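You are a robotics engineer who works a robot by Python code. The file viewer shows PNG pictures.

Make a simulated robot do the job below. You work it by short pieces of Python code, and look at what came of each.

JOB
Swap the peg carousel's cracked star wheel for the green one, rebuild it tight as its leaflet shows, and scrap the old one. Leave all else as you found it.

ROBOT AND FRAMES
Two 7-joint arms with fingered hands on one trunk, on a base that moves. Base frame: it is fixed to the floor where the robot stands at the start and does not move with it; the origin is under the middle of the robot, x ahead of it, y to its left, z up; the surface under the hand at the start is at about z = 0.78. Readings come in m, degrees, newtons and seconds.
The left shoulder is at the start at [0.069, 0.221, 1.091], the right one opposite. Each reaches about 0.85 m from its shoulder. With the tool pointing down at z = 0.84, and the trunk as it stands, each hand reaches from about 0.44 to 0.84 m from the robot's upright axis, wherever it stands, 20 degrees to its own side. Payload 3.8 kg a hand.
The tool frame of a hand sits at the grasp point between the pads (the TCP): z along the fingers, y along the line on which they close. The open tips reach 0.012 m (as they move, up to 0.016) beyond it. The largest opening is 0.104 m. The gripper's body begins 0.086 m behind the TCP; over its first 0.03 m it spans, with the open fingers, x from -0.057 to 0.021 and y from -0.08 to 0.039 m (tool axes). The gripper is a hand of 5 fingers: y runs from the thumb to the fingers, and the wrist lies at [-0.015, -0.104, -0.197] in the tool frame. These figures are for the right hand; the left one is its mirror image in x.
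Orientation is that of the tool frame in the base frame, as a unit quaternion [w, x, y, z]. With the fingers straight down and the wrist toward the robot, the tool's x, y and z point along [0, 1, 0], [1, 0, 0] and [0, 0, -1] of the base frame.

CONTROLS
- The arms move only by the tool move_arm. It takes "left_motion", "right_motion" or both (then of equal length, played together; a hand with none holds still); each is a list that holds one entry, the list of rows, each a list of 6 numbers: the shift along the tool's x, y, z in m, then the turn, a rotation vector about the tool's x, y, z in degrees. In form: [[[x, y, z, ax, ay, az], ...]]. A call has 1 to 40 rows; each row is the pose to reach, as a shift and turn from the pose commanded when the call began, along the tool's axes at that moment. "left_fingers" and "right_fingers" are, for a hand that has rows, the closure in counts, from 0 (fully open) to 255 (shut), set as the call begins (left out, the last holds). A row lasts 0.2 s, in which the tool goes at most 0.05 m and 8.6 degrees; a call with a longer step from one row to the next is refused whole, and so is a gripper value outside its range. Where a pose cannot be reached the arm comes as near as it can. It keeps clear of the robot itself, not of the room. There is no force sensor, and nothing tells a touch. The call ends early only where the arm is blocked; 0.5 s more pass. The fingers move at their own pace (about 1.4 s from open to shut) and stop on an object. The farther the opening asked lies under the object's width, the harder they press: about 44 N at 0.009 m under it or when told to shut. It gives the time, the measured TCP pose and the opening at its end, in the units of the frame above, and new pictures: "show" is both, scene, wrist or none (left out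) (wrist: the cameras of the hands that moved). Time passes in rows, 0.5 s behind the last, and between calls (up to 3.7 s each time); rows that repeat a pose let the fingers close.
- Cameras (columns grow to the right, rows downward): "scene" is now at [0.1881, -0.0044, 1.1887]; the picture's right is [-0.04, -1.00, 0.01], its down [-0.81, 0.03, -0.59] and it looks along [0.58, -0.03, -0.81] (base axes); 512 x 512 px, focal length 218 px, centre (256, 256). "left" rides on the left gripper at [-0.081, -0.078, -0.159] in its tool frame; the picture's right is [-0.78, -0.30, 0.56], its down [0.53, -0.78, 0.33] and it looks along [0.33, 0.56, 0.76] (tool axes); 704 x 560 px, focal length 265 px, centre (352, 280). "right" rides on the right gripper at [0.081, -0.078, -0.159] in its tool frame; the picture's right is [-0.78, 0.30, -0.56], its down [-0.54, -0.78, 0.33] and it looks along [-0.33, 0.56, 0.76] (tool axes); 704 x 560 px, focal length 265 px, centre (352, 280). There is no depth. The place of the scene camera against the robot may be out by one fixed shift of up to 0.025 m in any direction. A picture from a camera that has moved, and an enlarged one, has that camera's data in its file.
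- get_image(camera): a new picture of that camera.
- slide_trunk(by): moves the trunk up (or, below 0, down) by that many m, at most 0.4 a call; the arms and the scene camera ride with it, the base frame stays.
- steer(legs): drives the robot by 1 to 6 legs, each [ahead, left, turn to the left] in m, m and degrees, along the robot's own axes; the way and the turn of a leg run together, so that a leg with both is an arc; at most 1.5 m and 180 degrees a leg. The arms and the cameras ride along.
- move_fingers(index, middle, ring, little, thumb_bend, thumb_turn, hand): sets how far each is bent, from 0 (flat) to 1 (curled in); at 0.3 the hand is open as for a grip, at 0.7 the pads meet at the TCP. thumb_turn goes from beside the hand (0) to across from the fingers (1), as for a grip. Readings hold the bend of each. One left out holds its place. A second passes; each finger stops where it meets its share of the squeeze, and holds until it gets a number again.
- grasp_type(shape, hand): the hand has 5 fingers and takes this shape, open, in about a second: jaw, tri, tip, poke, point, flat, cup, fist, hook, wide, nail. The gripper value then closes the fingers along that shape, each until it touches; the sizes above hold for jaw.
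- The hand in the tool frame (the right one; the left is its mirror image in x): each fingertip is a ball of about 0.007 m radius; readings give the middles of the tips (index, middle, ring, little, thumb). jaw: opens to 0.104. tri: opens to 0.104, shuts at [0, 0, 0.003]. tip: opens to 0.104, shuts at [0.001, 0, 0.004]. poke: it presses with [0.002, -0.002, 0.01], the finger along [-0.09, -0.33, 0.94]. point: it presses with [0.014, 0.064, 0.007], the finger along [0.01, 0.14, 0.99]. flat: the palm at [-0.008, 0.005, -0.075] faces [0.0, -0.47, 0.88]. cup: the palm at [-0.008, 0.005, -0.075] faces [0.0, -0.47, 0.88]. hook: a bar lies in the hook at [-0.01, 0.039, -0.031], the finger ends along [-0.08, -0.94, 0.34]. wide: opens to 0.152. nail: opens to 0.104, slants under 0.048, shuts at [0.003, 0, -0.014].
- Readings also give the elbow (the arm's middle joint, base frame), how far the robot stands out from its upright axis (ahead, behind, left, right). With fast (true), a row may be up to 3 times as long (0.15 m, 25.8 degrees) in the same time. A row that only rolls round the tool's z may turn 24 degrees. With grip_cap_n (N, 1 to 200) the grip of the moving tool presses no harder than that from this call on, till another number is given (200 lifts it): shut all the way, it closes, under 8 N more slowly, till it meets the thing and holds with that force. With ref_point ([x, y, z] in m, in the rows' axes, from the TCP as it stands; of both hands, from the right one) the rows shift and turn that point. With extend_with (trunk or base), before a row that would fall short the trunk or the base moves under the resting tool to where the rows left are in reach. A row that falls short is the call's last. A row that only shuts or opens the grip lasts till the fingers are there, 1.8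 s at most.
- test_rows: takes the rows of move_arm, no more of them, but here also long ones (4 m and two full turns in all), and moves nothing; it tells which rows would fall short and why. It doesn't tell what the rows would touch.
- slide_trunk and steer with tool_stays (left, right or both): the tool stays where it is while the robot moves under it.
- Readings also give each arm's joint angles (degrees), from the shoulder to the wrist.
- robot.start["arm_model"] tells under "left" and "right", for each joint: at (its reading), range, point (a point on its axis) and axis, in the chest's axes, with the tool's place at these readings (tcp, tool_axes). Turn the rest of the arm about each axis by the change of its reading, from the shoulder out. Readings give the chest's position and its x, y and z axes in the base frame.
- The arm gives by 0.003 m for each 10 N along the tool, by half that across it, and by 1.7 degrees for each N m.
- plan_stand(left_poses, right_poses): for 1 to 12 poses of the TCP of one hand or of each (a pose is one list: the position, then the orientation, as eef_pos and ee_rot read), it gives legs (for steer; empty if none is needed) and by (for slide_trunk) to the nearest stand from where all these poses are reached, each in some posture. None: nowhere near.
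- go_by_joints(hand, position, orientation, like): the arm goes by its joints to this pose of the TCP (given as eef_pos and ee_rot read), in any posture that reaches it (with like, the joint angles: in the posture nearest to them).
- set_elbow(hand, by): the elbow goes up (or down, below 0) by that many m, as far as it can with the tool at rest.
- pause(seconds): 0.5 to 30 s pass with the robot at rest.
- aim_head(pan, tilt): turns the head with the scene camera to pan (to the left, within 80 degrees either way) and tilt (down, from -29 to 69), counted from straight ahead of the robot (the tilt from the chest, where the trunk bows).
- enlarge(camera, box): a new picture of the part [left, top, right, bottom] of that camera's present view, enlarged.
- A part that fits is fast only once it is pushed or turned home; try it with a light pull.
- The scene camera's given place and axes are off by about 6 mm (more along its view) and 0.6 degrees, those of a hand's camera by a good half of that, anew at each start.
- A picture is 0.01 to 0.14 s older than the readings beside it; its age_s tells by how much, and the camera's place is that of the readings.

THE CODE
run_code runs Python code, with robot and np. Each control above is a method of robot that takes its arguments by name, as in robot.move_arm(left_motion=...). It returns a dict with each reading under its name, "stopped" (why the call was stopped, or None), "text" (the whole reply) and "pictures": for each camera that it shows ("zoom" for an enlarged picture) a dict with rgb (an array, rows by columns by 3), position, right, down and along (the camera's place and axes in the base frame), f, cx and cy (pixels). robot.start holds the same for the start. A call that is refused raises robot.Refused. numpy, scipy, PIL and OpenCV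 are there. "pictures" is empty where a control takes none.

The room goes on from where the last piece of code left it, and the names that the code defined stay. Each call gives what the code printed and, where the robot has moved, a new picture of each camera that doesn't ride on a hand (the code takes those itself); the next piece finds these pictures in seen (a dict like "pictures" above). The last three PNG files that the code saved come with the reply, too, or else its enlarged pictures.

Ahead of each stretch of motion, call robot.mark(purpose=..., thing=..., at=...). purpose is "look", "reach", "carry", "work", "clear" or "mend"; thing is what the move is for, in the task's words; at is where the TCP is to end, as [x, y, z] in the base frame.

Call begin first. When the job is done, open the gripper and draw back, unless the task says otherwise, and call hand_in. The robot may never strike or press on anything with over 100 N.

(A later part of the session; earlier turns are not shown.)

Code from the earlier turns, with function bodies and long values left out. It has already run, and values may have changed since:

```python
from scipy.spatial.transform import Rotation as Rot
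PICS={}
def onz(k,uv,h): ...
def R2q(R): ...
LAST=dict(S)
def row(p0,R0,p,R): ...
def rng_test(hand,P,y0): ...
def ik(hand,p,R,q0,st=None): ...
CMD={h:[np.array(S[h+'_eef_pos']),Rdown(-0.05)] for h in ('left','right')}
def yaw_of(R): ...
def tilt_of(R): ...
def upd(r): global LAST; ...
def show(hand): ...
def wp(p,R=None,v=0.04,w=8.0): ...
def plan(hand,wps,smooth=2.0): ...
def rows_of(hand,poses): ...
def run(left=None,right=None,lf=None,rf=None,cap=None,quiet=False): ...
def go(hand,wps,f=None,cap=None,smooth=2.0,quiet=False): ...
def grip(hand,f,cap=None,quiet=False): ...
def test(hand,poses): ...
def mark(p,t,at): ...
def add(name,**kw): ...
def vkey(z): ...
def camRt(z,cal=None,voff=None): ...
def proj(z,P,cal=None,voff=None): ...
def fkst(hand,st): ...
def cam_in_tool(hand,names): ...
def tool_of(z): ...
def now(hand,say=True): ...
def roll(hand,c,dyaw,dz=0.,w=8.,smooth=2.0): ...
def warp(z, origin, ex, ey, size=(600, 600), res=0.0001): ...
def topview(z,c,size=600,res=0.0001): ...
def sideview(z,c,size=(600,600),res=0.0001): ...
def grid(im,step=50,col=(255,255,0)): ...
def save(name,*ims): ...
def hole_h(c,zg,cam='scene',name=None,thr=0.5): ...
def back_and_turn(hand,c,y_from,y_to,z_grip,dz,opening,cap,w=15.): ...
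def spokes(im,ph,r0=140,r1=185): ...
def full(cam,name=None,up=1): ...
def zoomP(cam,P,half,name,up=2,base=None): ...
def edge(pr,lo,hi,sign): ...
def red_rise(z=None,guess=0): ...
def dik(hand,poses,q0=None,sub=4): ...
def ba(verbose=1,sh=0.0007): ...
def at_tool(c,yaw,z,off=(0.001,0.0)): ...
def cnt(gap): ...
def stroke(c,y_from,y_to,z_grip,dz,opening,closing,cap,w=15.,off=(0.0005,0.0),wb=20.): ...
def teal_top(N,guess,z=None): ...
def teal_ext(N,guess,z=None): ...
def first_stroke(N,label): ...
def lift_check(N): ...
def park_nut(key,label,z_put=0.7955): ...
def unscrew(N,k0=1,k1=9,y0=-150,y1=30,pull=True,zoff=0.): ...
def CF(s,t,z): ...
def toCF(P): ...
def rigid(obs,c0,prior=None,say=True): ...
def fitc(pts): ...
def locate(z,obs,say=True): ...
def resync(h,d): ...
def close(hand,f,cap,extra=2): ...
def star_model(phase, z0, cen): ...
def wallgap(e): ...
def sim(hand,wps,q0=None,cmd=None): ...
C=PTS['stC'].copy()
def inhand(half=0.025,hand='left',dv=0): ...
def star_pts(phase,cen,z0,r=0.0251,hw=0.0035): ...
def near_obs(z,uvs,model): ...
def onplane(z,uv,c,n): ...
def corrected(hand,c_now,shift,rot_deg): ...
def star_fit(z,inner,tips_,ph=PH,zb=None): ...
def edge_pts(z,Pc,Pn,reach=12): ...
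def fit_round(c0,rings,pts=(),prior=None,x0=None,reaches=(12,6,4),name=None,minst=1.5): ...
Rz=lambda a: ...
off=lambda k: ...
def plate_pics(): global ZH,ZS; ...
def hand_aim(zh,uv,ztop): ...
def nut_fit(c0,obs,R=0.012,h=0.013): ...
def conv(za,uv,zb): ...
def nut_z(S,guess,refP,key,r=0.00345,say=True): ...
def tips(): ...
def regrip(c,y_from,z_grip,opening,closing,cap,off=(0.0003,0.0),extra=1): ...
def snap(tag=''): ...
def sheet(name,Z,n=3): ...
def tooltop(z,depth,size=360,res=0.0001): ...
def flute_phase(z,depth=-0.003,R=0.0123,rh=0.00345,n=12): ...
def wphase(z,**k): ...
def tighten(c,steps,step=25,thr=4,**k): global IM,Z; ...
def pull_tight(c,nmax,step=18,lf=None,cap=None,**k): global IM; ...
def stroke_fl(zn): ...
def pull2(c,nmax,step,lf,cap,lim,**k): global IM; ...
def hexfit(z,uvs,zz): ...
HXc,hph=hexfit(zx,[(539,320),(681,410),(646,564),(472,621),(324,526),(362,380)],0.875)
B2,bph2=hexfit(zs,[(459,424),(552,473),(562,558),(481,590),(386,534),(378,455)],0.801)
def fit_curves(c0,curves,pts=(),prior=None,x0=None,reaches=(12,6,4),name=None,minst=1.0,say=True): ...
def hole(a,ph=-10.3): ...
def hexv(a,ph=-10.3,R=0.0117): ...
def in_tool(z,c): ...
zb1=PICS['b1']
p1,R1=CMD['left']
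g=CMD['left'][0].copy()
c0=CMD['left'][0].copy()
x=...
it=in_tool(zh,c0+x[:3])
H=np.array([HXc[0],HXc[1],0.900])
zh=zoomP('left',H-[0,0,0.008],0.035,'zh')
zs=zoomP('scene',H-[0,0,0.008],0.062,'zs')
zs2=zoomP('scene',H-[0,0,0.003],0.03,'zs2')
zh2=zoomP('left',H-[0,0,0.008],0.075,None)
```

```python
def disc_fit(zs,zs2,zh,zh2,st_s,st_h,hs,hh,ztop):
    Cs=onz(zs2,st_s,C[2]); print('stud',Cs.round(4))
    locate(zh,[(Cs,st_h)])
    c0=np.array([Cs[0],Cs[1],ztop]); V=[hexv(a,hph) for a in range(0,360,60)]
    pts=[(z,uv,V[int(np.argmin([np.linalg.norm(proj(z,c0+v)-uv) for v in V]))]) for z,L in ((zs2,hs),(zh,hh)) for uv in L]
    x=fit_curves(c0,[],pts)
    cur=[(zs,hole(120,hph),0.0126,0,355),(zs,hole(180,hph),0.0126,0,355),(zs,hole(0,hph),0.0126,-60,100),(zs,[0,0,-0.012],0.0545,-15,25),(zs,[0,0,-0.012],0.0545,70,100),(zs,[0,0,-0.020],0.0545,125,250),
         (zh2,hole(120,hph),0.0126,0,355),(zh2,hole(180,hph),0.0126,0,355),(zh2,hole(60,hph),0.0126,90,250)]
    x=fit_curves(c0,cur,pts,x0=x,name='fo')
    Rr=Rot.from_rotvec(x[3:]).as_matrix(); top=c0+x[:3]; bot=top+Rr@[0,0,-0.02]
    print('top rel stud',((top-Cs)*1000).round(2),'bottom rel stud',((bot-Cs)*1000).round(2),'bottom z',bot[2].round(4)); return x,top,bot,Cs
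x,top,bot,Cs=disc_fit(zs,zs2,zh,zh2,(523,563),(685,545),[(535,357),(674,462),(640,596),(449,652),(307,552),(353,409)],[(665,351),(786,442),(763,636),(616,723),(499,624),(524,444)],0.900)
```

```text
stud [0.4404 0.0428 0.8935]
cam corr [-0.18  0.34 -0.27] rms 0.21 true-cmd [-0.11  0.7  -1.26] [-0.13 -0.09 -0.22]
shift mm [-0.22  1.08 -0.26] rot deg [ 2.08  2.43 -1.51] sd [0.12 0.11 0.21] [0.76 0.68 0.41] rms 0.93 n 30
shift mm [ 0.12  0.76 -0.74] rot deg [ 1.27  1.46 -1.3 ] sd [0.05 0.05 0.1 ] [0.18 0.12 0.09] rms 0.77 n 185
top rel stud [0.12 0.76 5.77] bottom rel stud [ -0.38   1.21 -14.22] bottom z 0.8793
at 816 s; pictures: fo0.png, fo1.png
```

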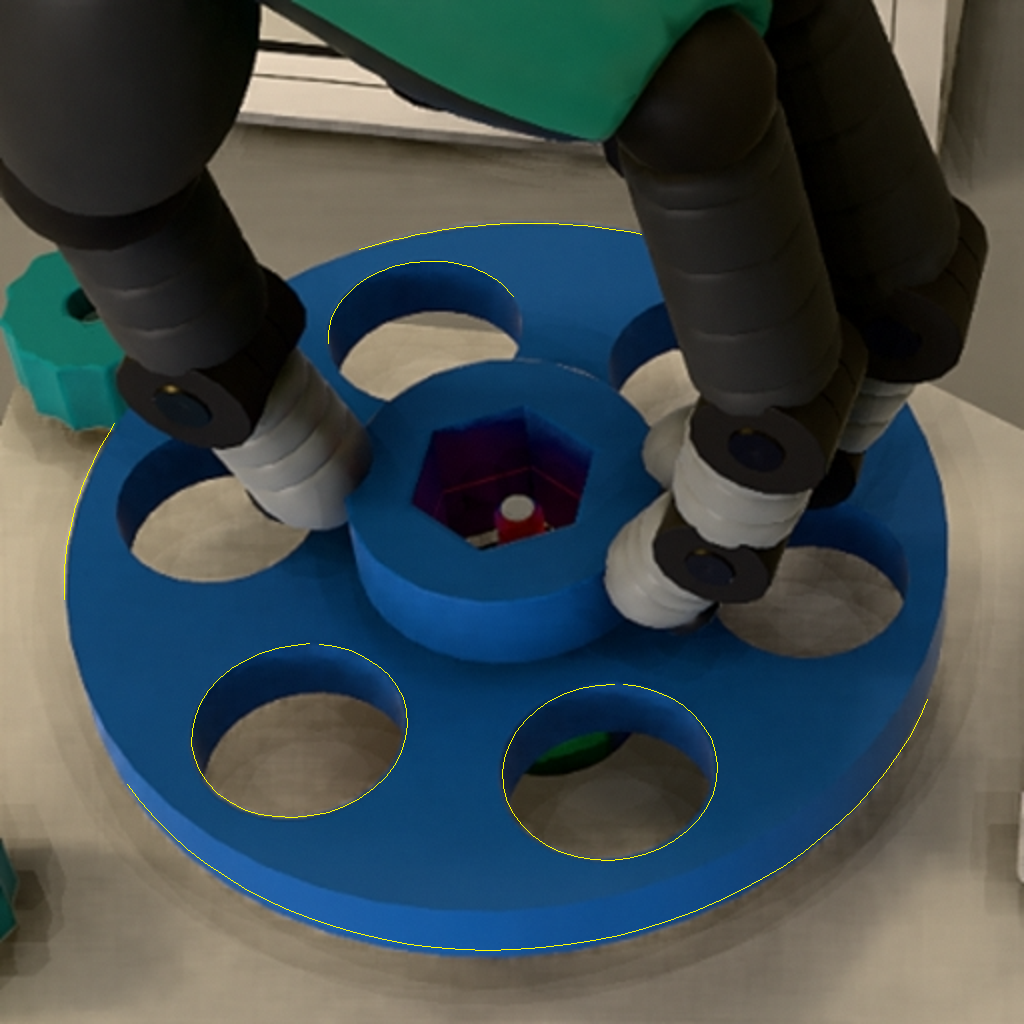

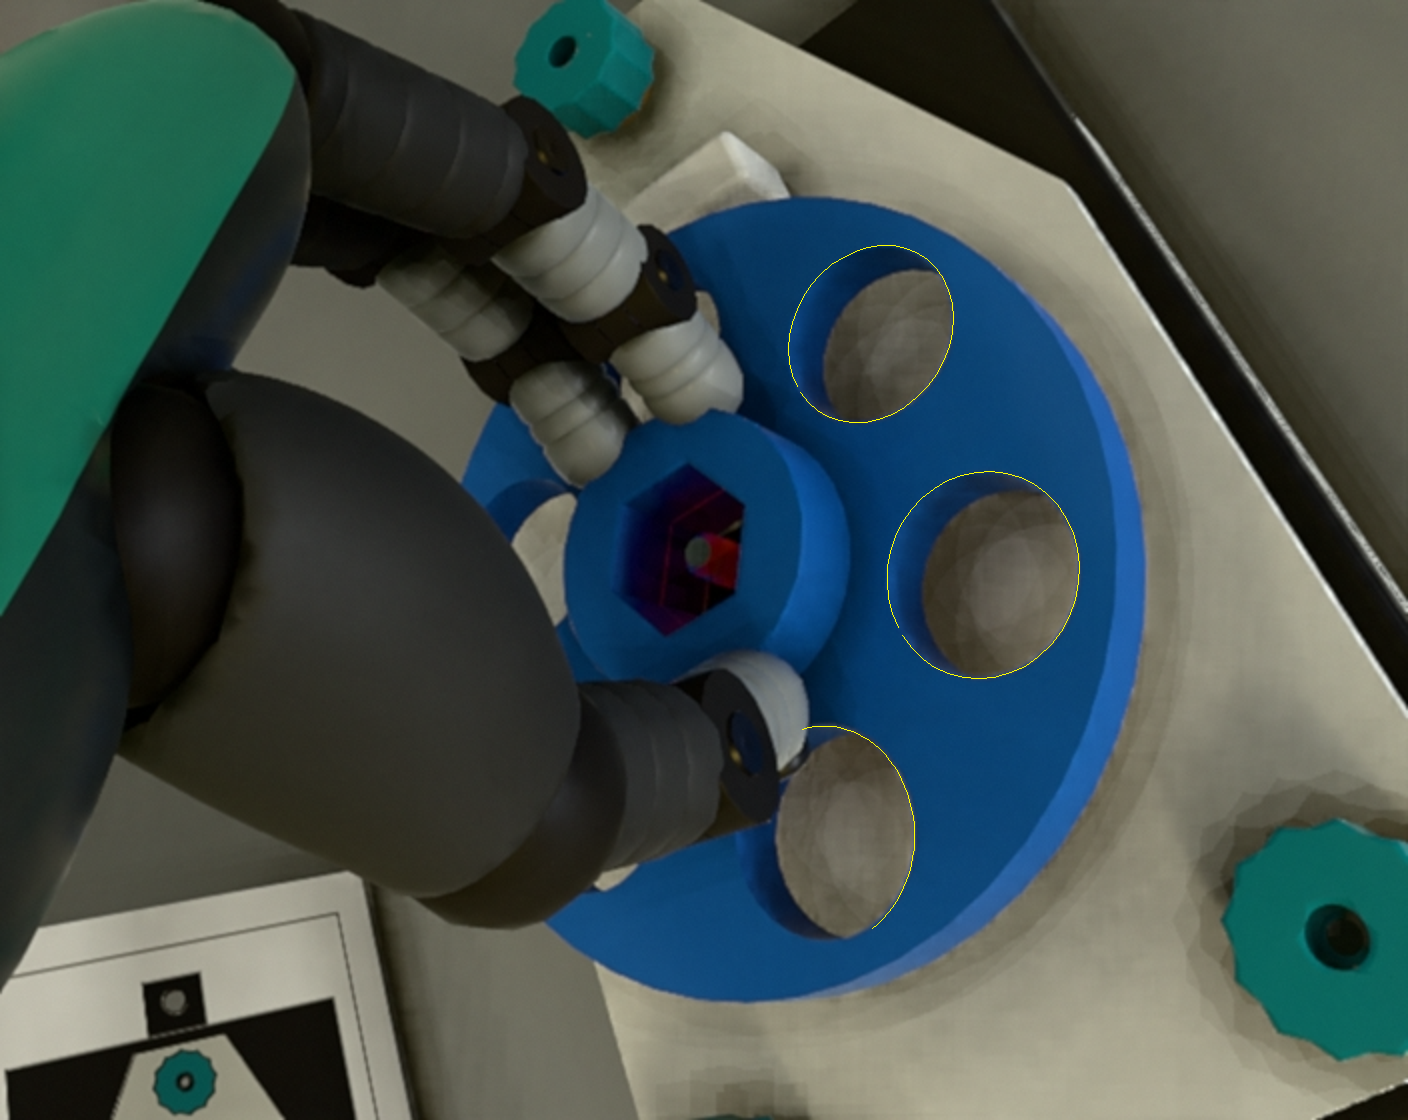

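```python
p1,R1=corrected('left',bot,[0.0008,-0.0010,-0.001],[-1.2,-1.3,1.2])
go('left',[wp(p1,R1,v=0.002,w=1.5)])
H=np.array([HXc[0],HXc[1],0.8985])
zh=zoomP('left',H-[0,0,0.008],0.035,'zh'); zs=zoomP('scene',H-[0,0,0.008],0.062,None)
zs2=zoomP('scene',H-[0,0,0.003],0.03,'zs2'); zh2=zoomP('left',H-[0,0,0.008],0.075,None)
```

```text
left t 817.0 p [0.441  0.042  0.8991] yaw -98.7 err mm [ 0.8 -0.3 -0.4] deg [0.07 0.25 0.08] gap 0.03
at 817 s; pictures: scene, zh.png, zs2.png
```

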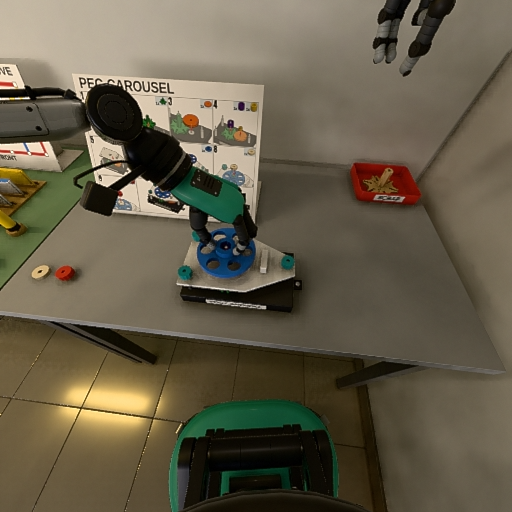

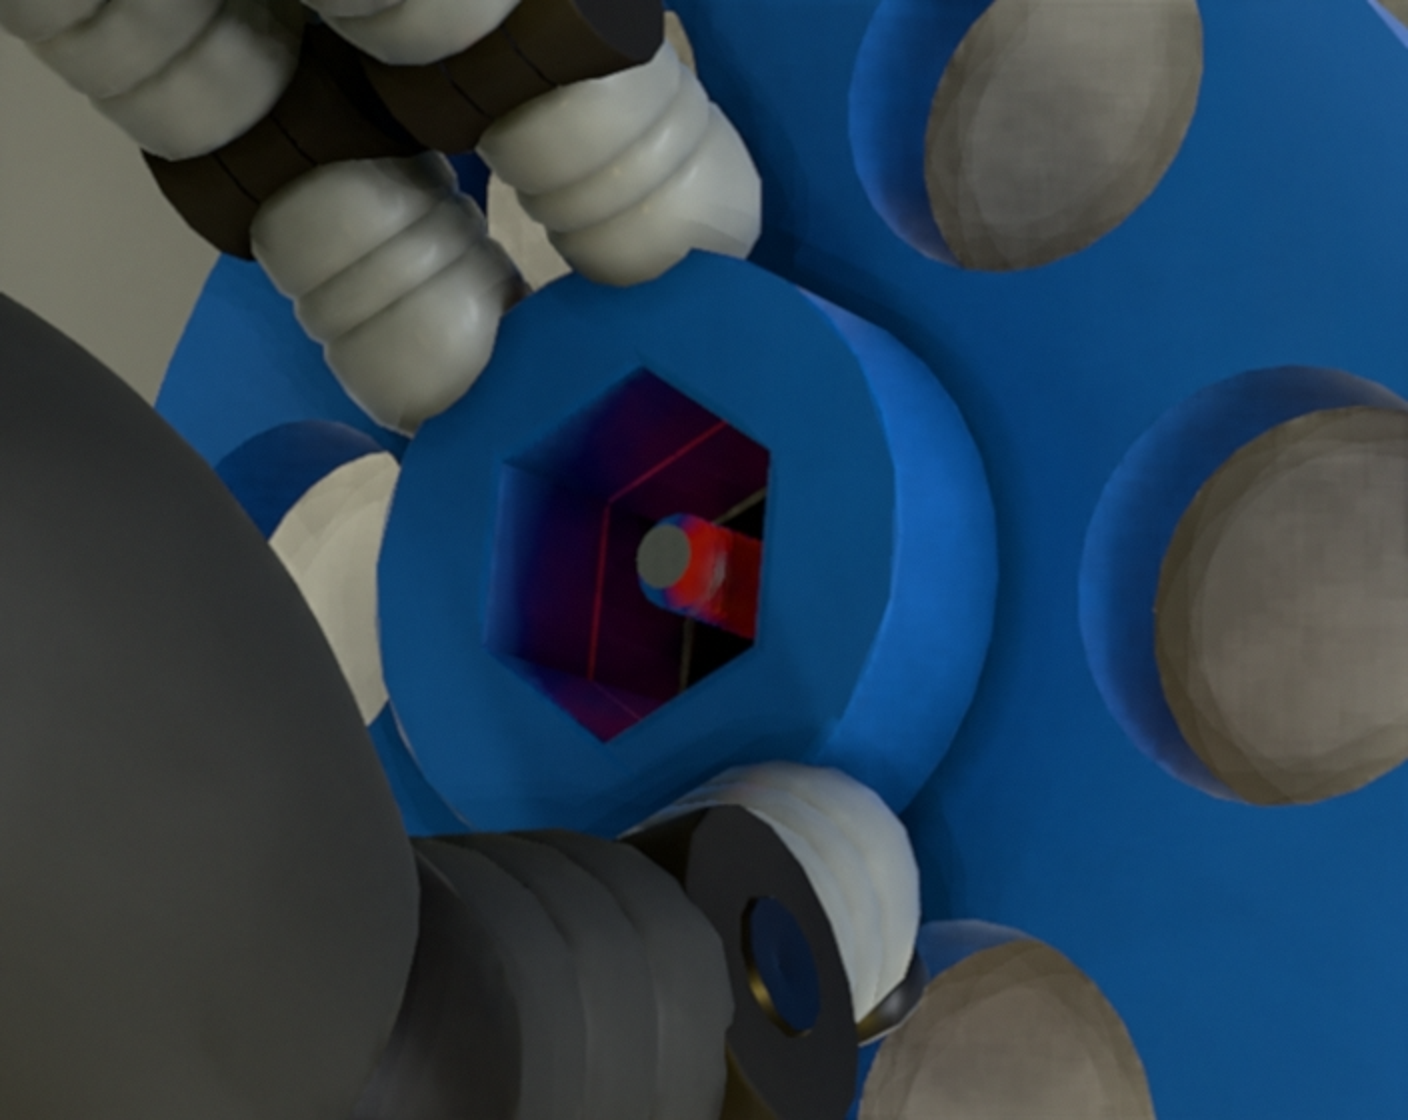

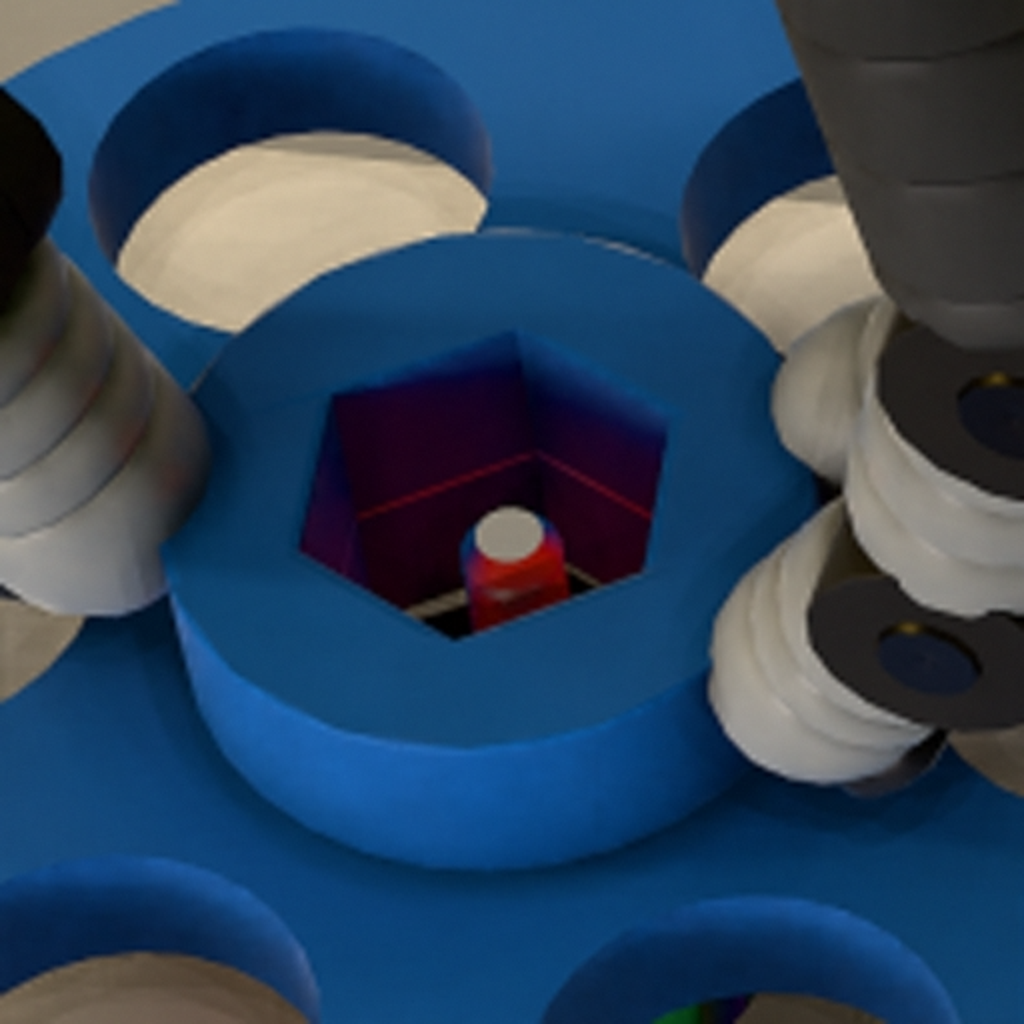

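```python
x,top,bot,Cs=disc_fit(zs,zs2,zh,zh2,(509,534),(663,556),[(515,331),(668,419),(644,572),(454,643),(300,549),(333,395)],[(643,366),(771,451),(755,644),(605,743),(484,650),(501,461)],0.8985)
```

```text
stud [0.4403 0.0427 0.8935]
cam corr [-1.19 -0.05 -0.48] rms 0.58 true-cmd [-0.22  1.39 -1.08] [ 0.11  0.26 -0.04]
shift mm [ 0.05  0.84 -0.23] rot deg [0.32 0.75 2.22] sd [0.14 0.12 0.22] [0.79 0.71 0.44] rms 0.67 n 30
shift mm [ 0.36  0.65 -0.63] rot deg [-0.46  0.06  2.06] sd [0.05 0.05 0.09] [0.17 0.12 0.09] rms 0.57 n 192
top rel stud [0.36 0.65 4.39] bottom rel stud [  0.34   0.49 -15.61] bottom z 0.8779
at 817 s; pictures: fo0.png, fo1.png
```

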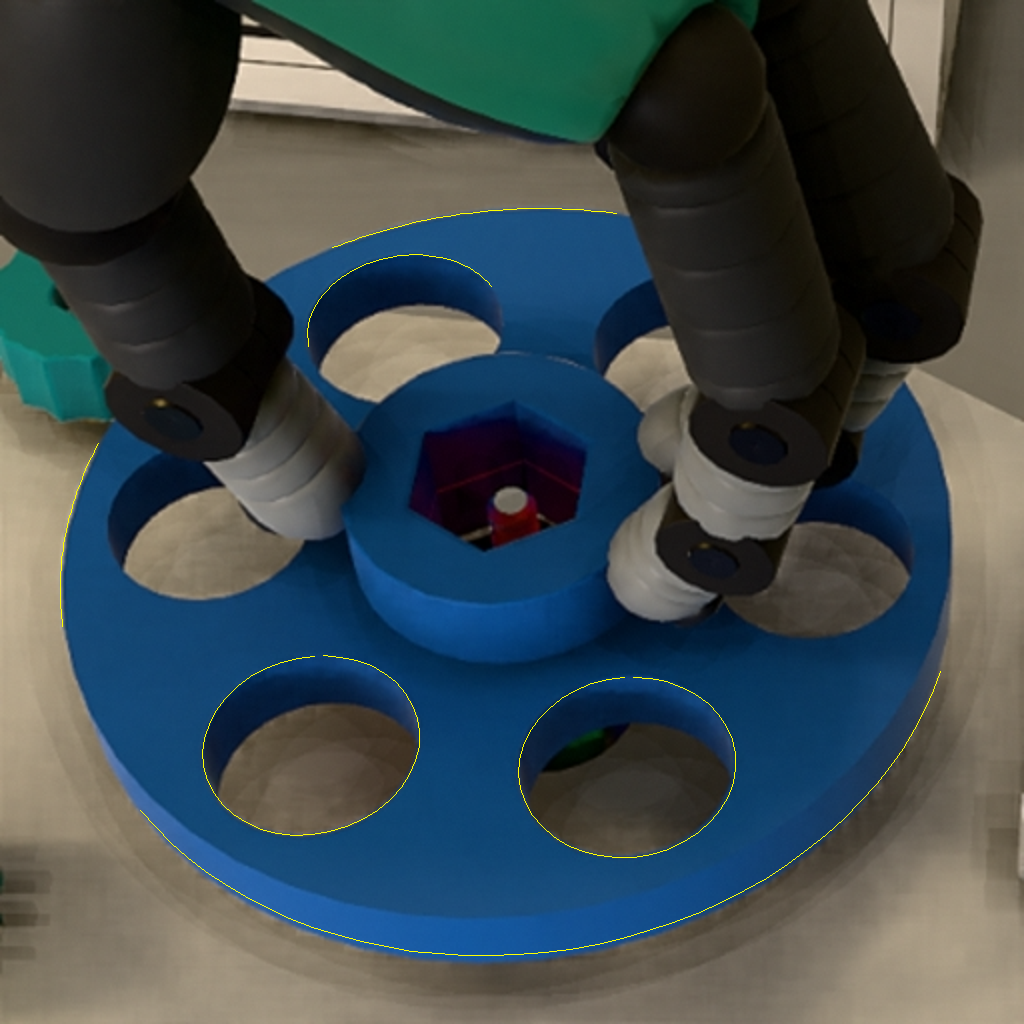

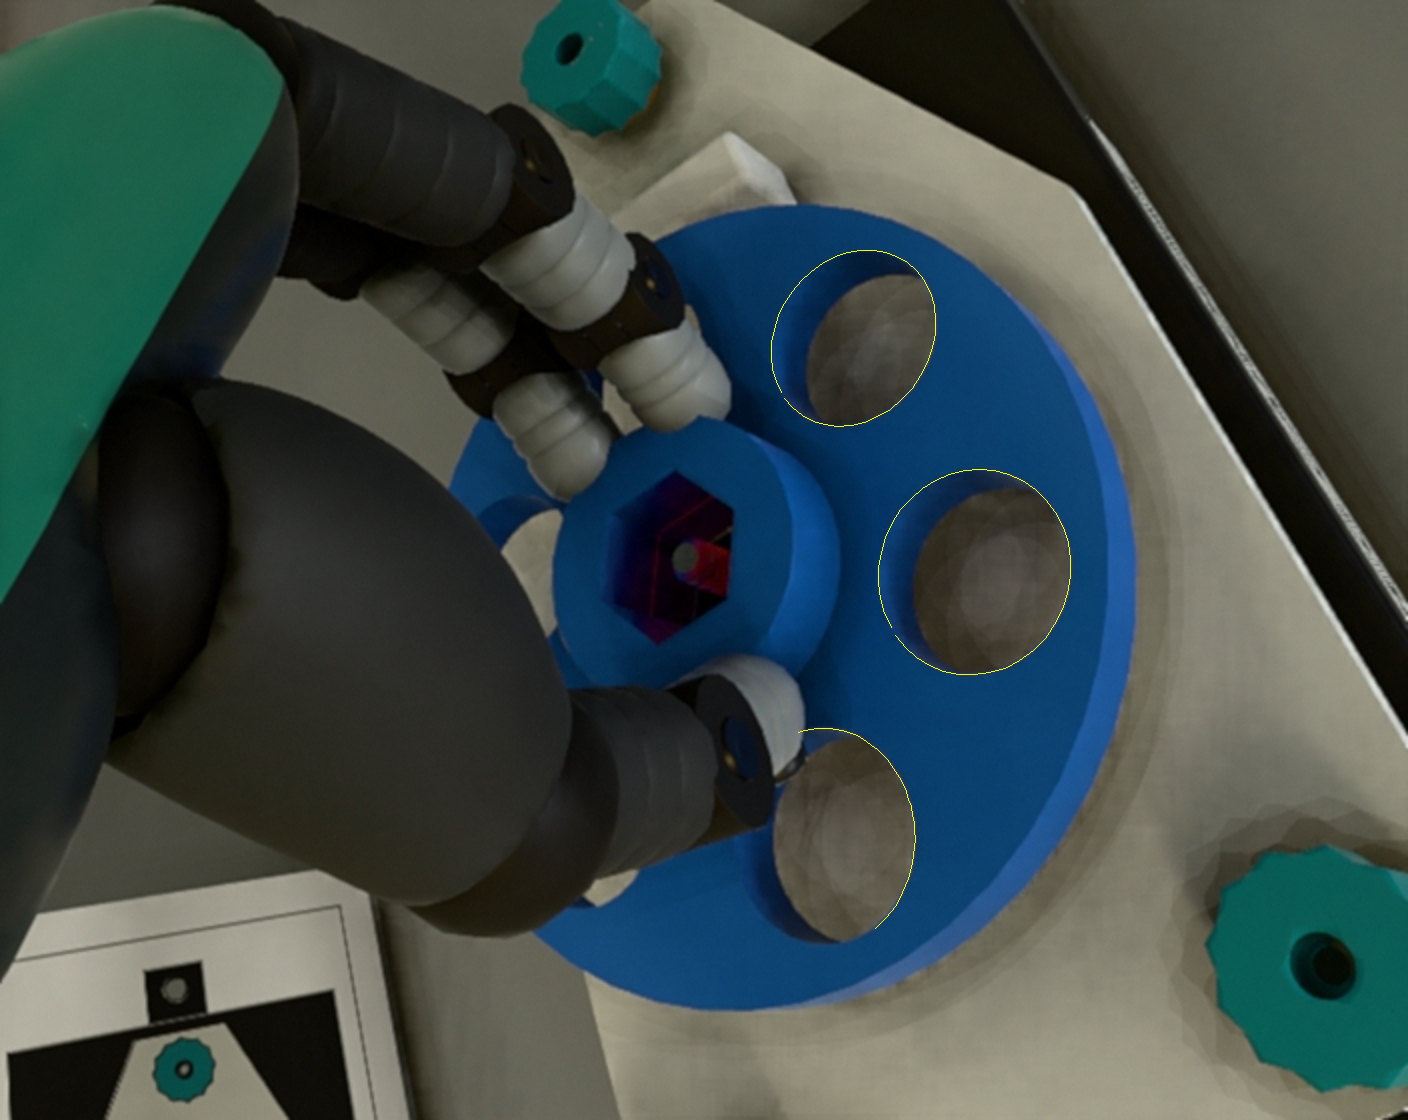

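```python
p1,R1=corrected('left',bot,[0.0001,-0.0004,0],[0.2,0,-1.7])
go('left',[wp(p1-[0,0,0.0003],R1,v=0.002,w=1.5),wp(p1-[0,0,0.0065],R1,v=0.002)],smooth=1.5)
H=np.array([HXc[0],HXc[1],0.8915])
zh=zoomP('left',H-[0,0,0.008],0.035,'zh'); zs=zoomP('scene',H-[0,0,0.008],0.062,None)
zs2=zoomP('scene',H-[0,0,0.003],0.03,'zs2'); zh2=zoomP('left',H-[0,0,0.008],0.075,None)
```

```text
left t 818.7 p [0.4398 0.0429 0.892 ] yaw -100.3 err mm [-0.5  1.  -1. ] deg [-0.14 -0.11  0.17] gap 0.03
at 819 s; pictures: scene, zh.png, zs2.png
```

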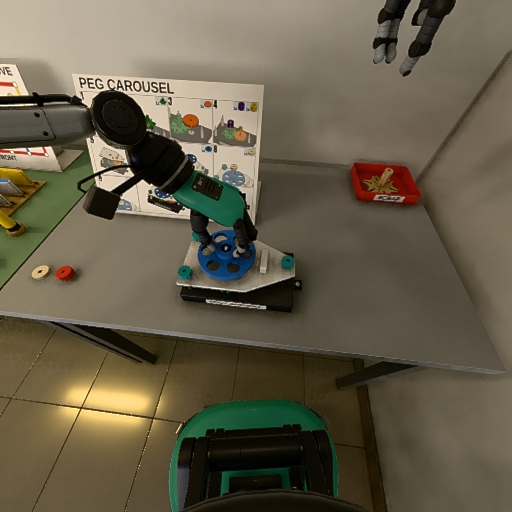

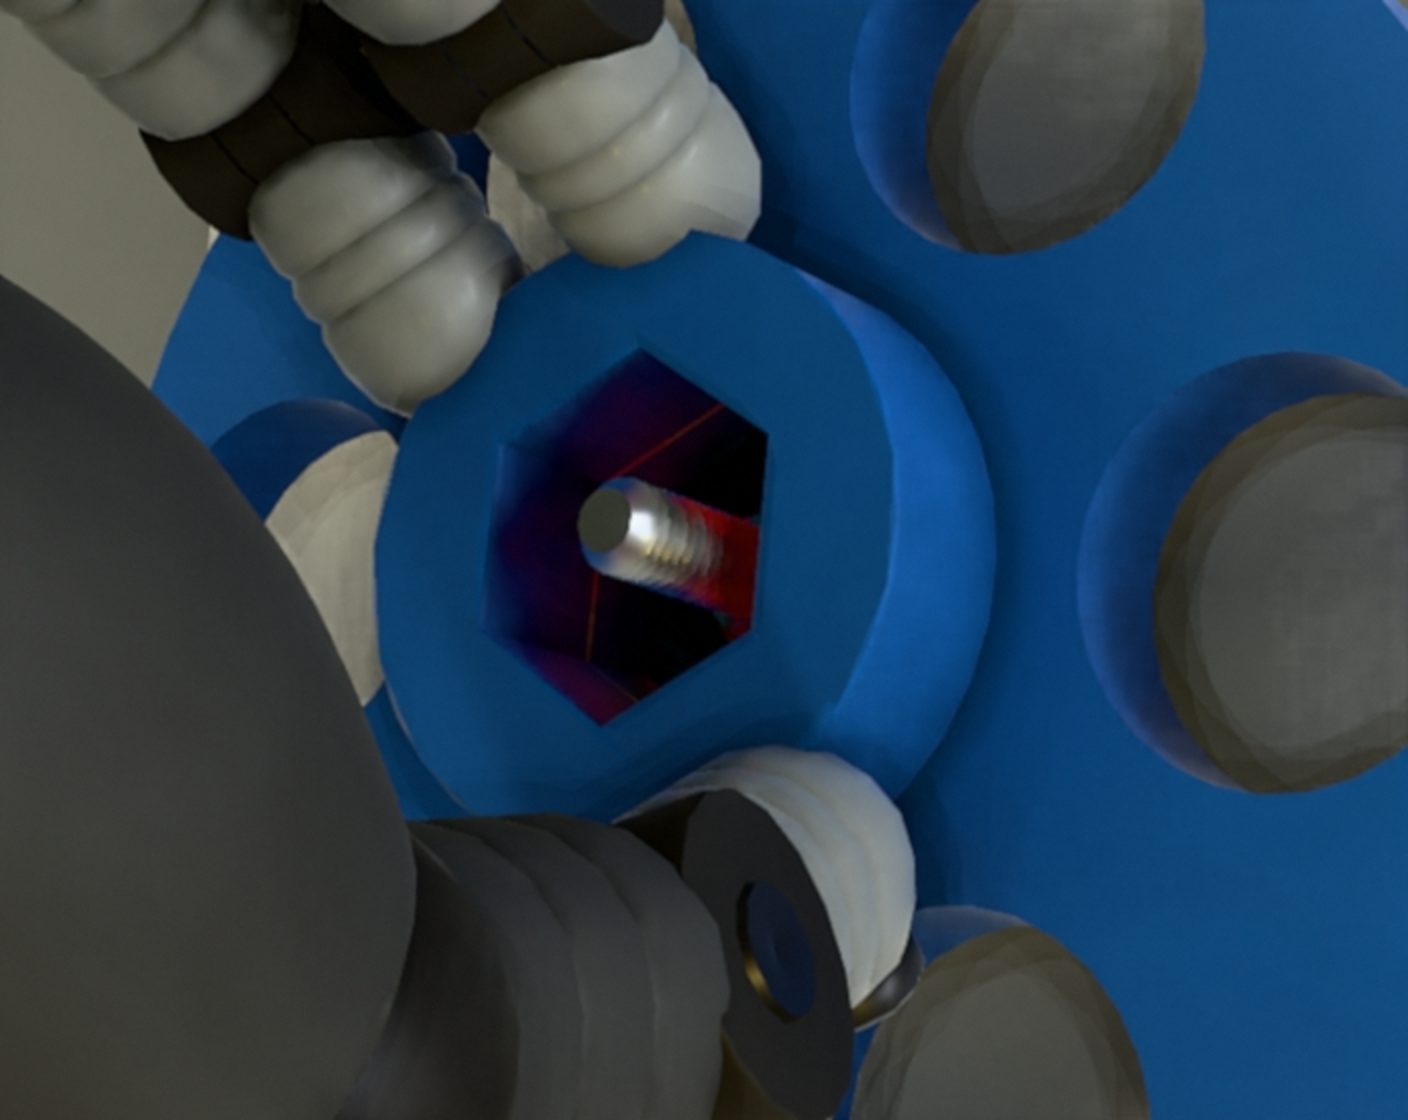

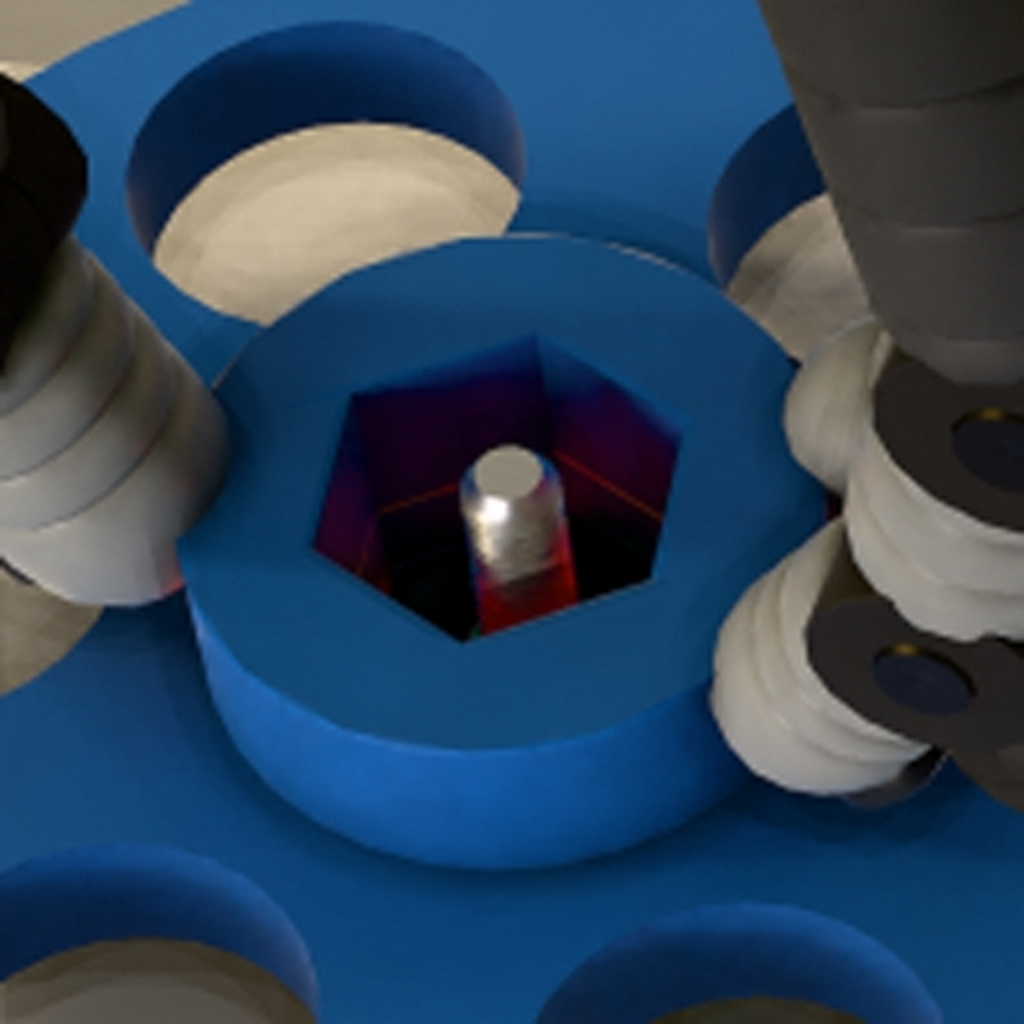

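```python
p1,R1=CMD['left']
go('left',[wp(p1+[0.0001,-0.0001,-0.0168],R1,v=0.0035)])
H=np.array([HXc[0],HXc[1],0.8745])
zh=zoomP('left',H,0.035,'zh'); zs2=zoomP('scene',H,0.035,'zs2')
zw=zoomP('scene',np.array([0.463,0.43,0.79]),0.06,'zw')
```

```text
left t 820.4 p [0.4402 0.0429 0.8753] yaw -100.3 err mm [-0.2  1.1 -0.9] deg [-0.14 -0.11  0.17] gap 0.0297
at 820 s; pictures: scene, zh.png, zs2.png, zw.png
```

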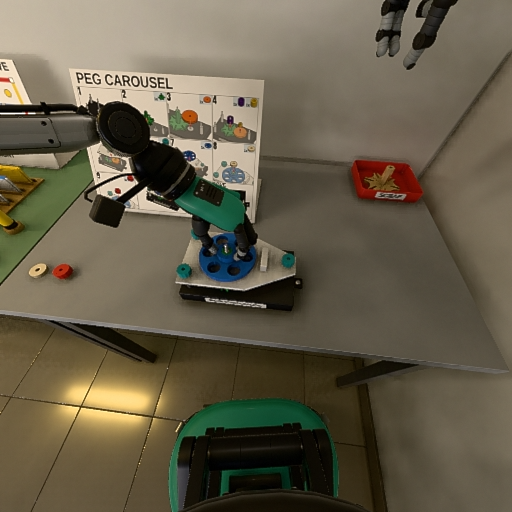

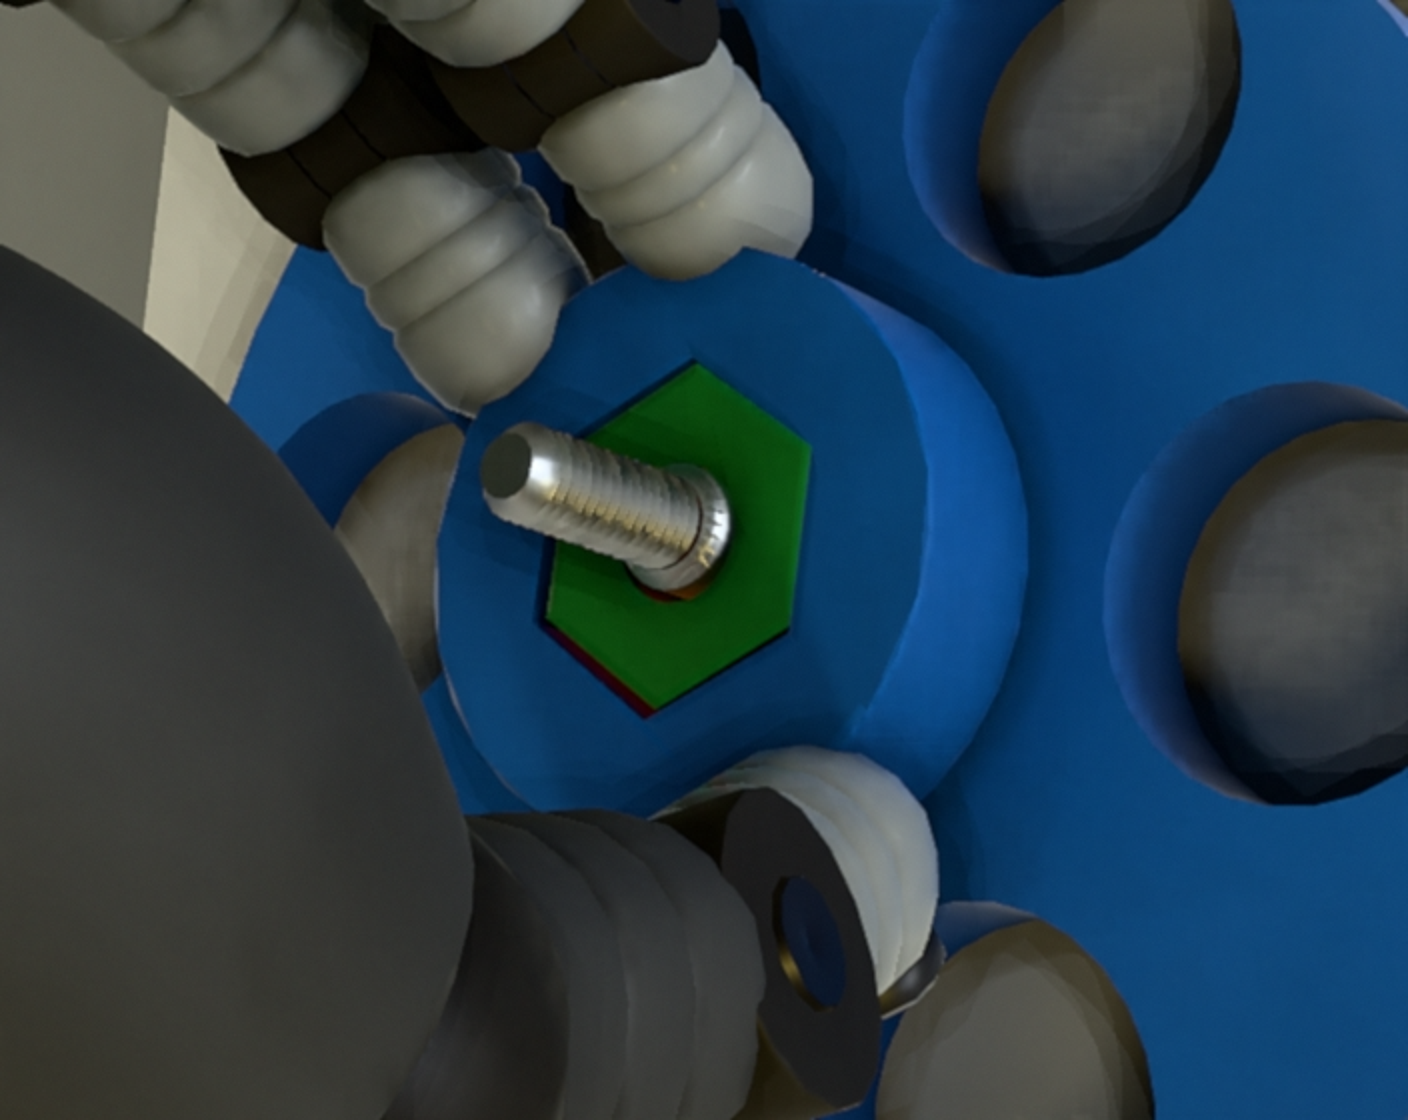

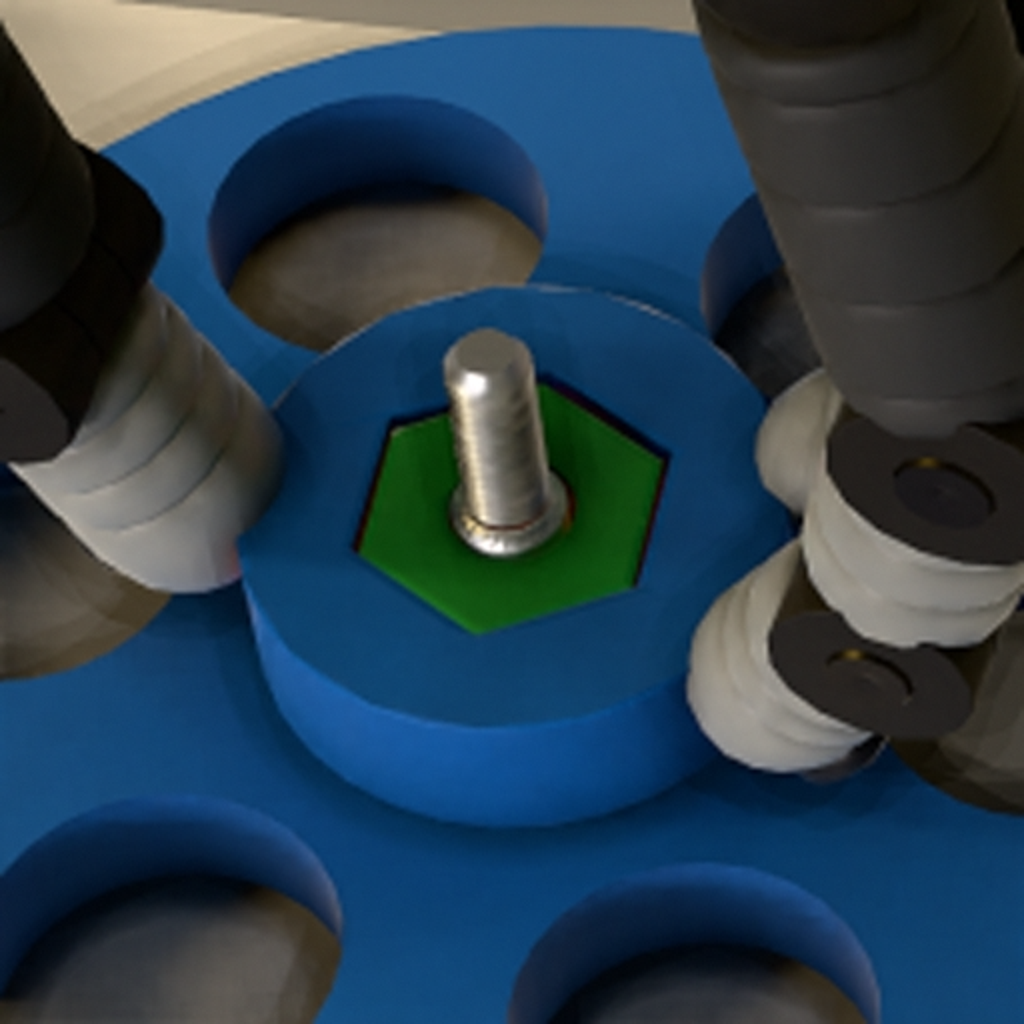

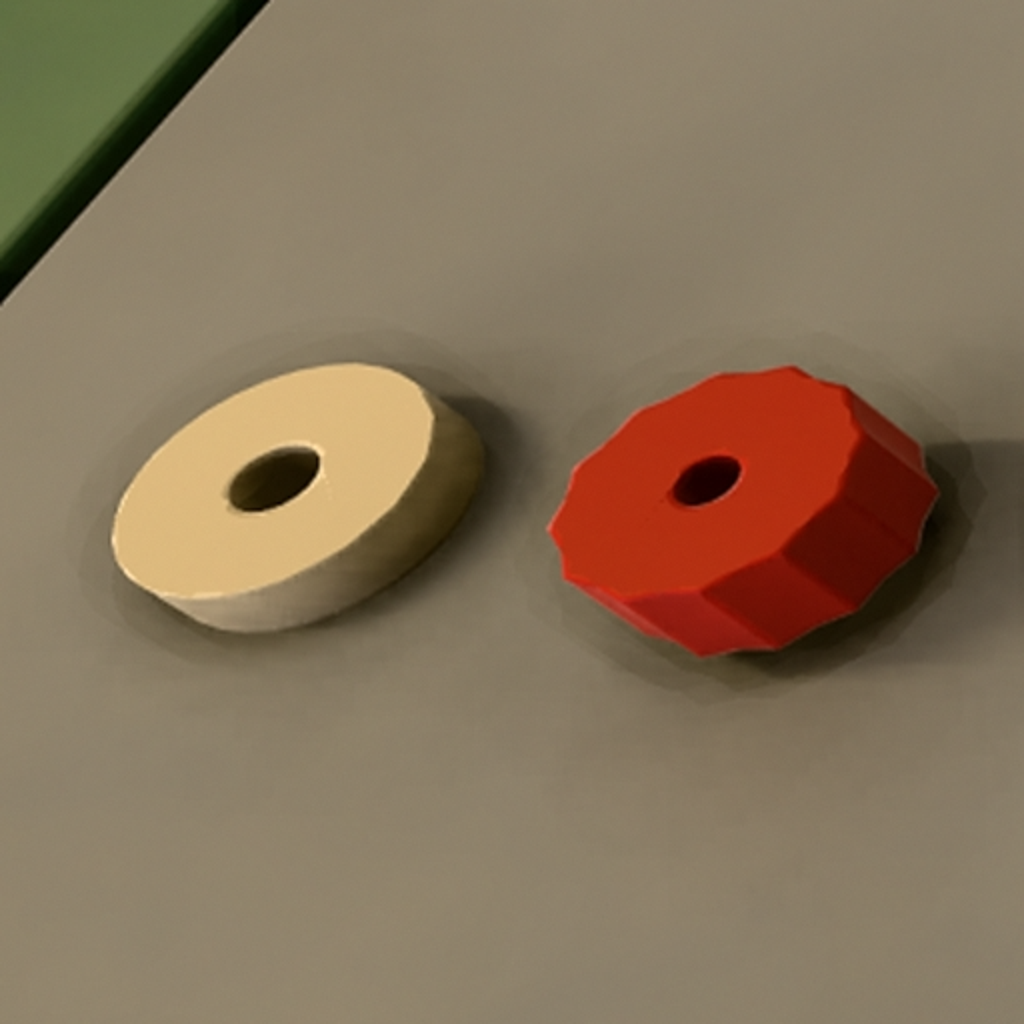

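```python
WA=onz(zw,(274,479),0.7885); RN=onz(zw,(707,481),0.7995); print(WA.round(4),RN.round(4))
print(fitc(np.array([onz(zw,uv,0.7885) for uv in [(112,535),(160,450),(270,378),(360,363),(420,385),(430,450),(370,530),(270,585),(180,597),(125,575)]])))
mark('clear','blue disc',[C[0],C[1],0.91])
p1,R1=CMD['left']
run(left=[(p1,R1)]*2,lf=132,quiet=True)
mark('reach','washer',[WA[0],WA[1],0.791])
go('left',[wp([p1[0],p1[1],0.915],R1,v=0.018),wp([0.445,0.12,0.92],-92,v=0.04),wp([0.46,0.36,0.88],-58,v=0.045),wp([WA[0],WA[1],0.85],-45,v=0.035),wp([WA[0],WA[1],0.815],-45,v=0.016)],smooth=2)
zh=zoomP('left',WA,0.04,'zh'); zs=zoomP('scene',WA+[0,0,0.008],0.05,'zs')
zc=zoomP('scene',np.array([C[0],C[1],0.87]),0.065,'zc')
```

```text
[0.4692 0.4608 0.7885] [0.4599 0.4003 0.7995]
(array([0.4693, 0.4606, 0.0161]), np.float64(0.00022420091058108355))
left t 825.8 p [0.4693 0.462  0.8151] yaw -45.2 err mm [0.1 1.2 0.1] deg [-0.09  0.21 -0.23] gap 0.0496
at 826 s; pictures: scene, zh.png, zs.png, zc.png
```

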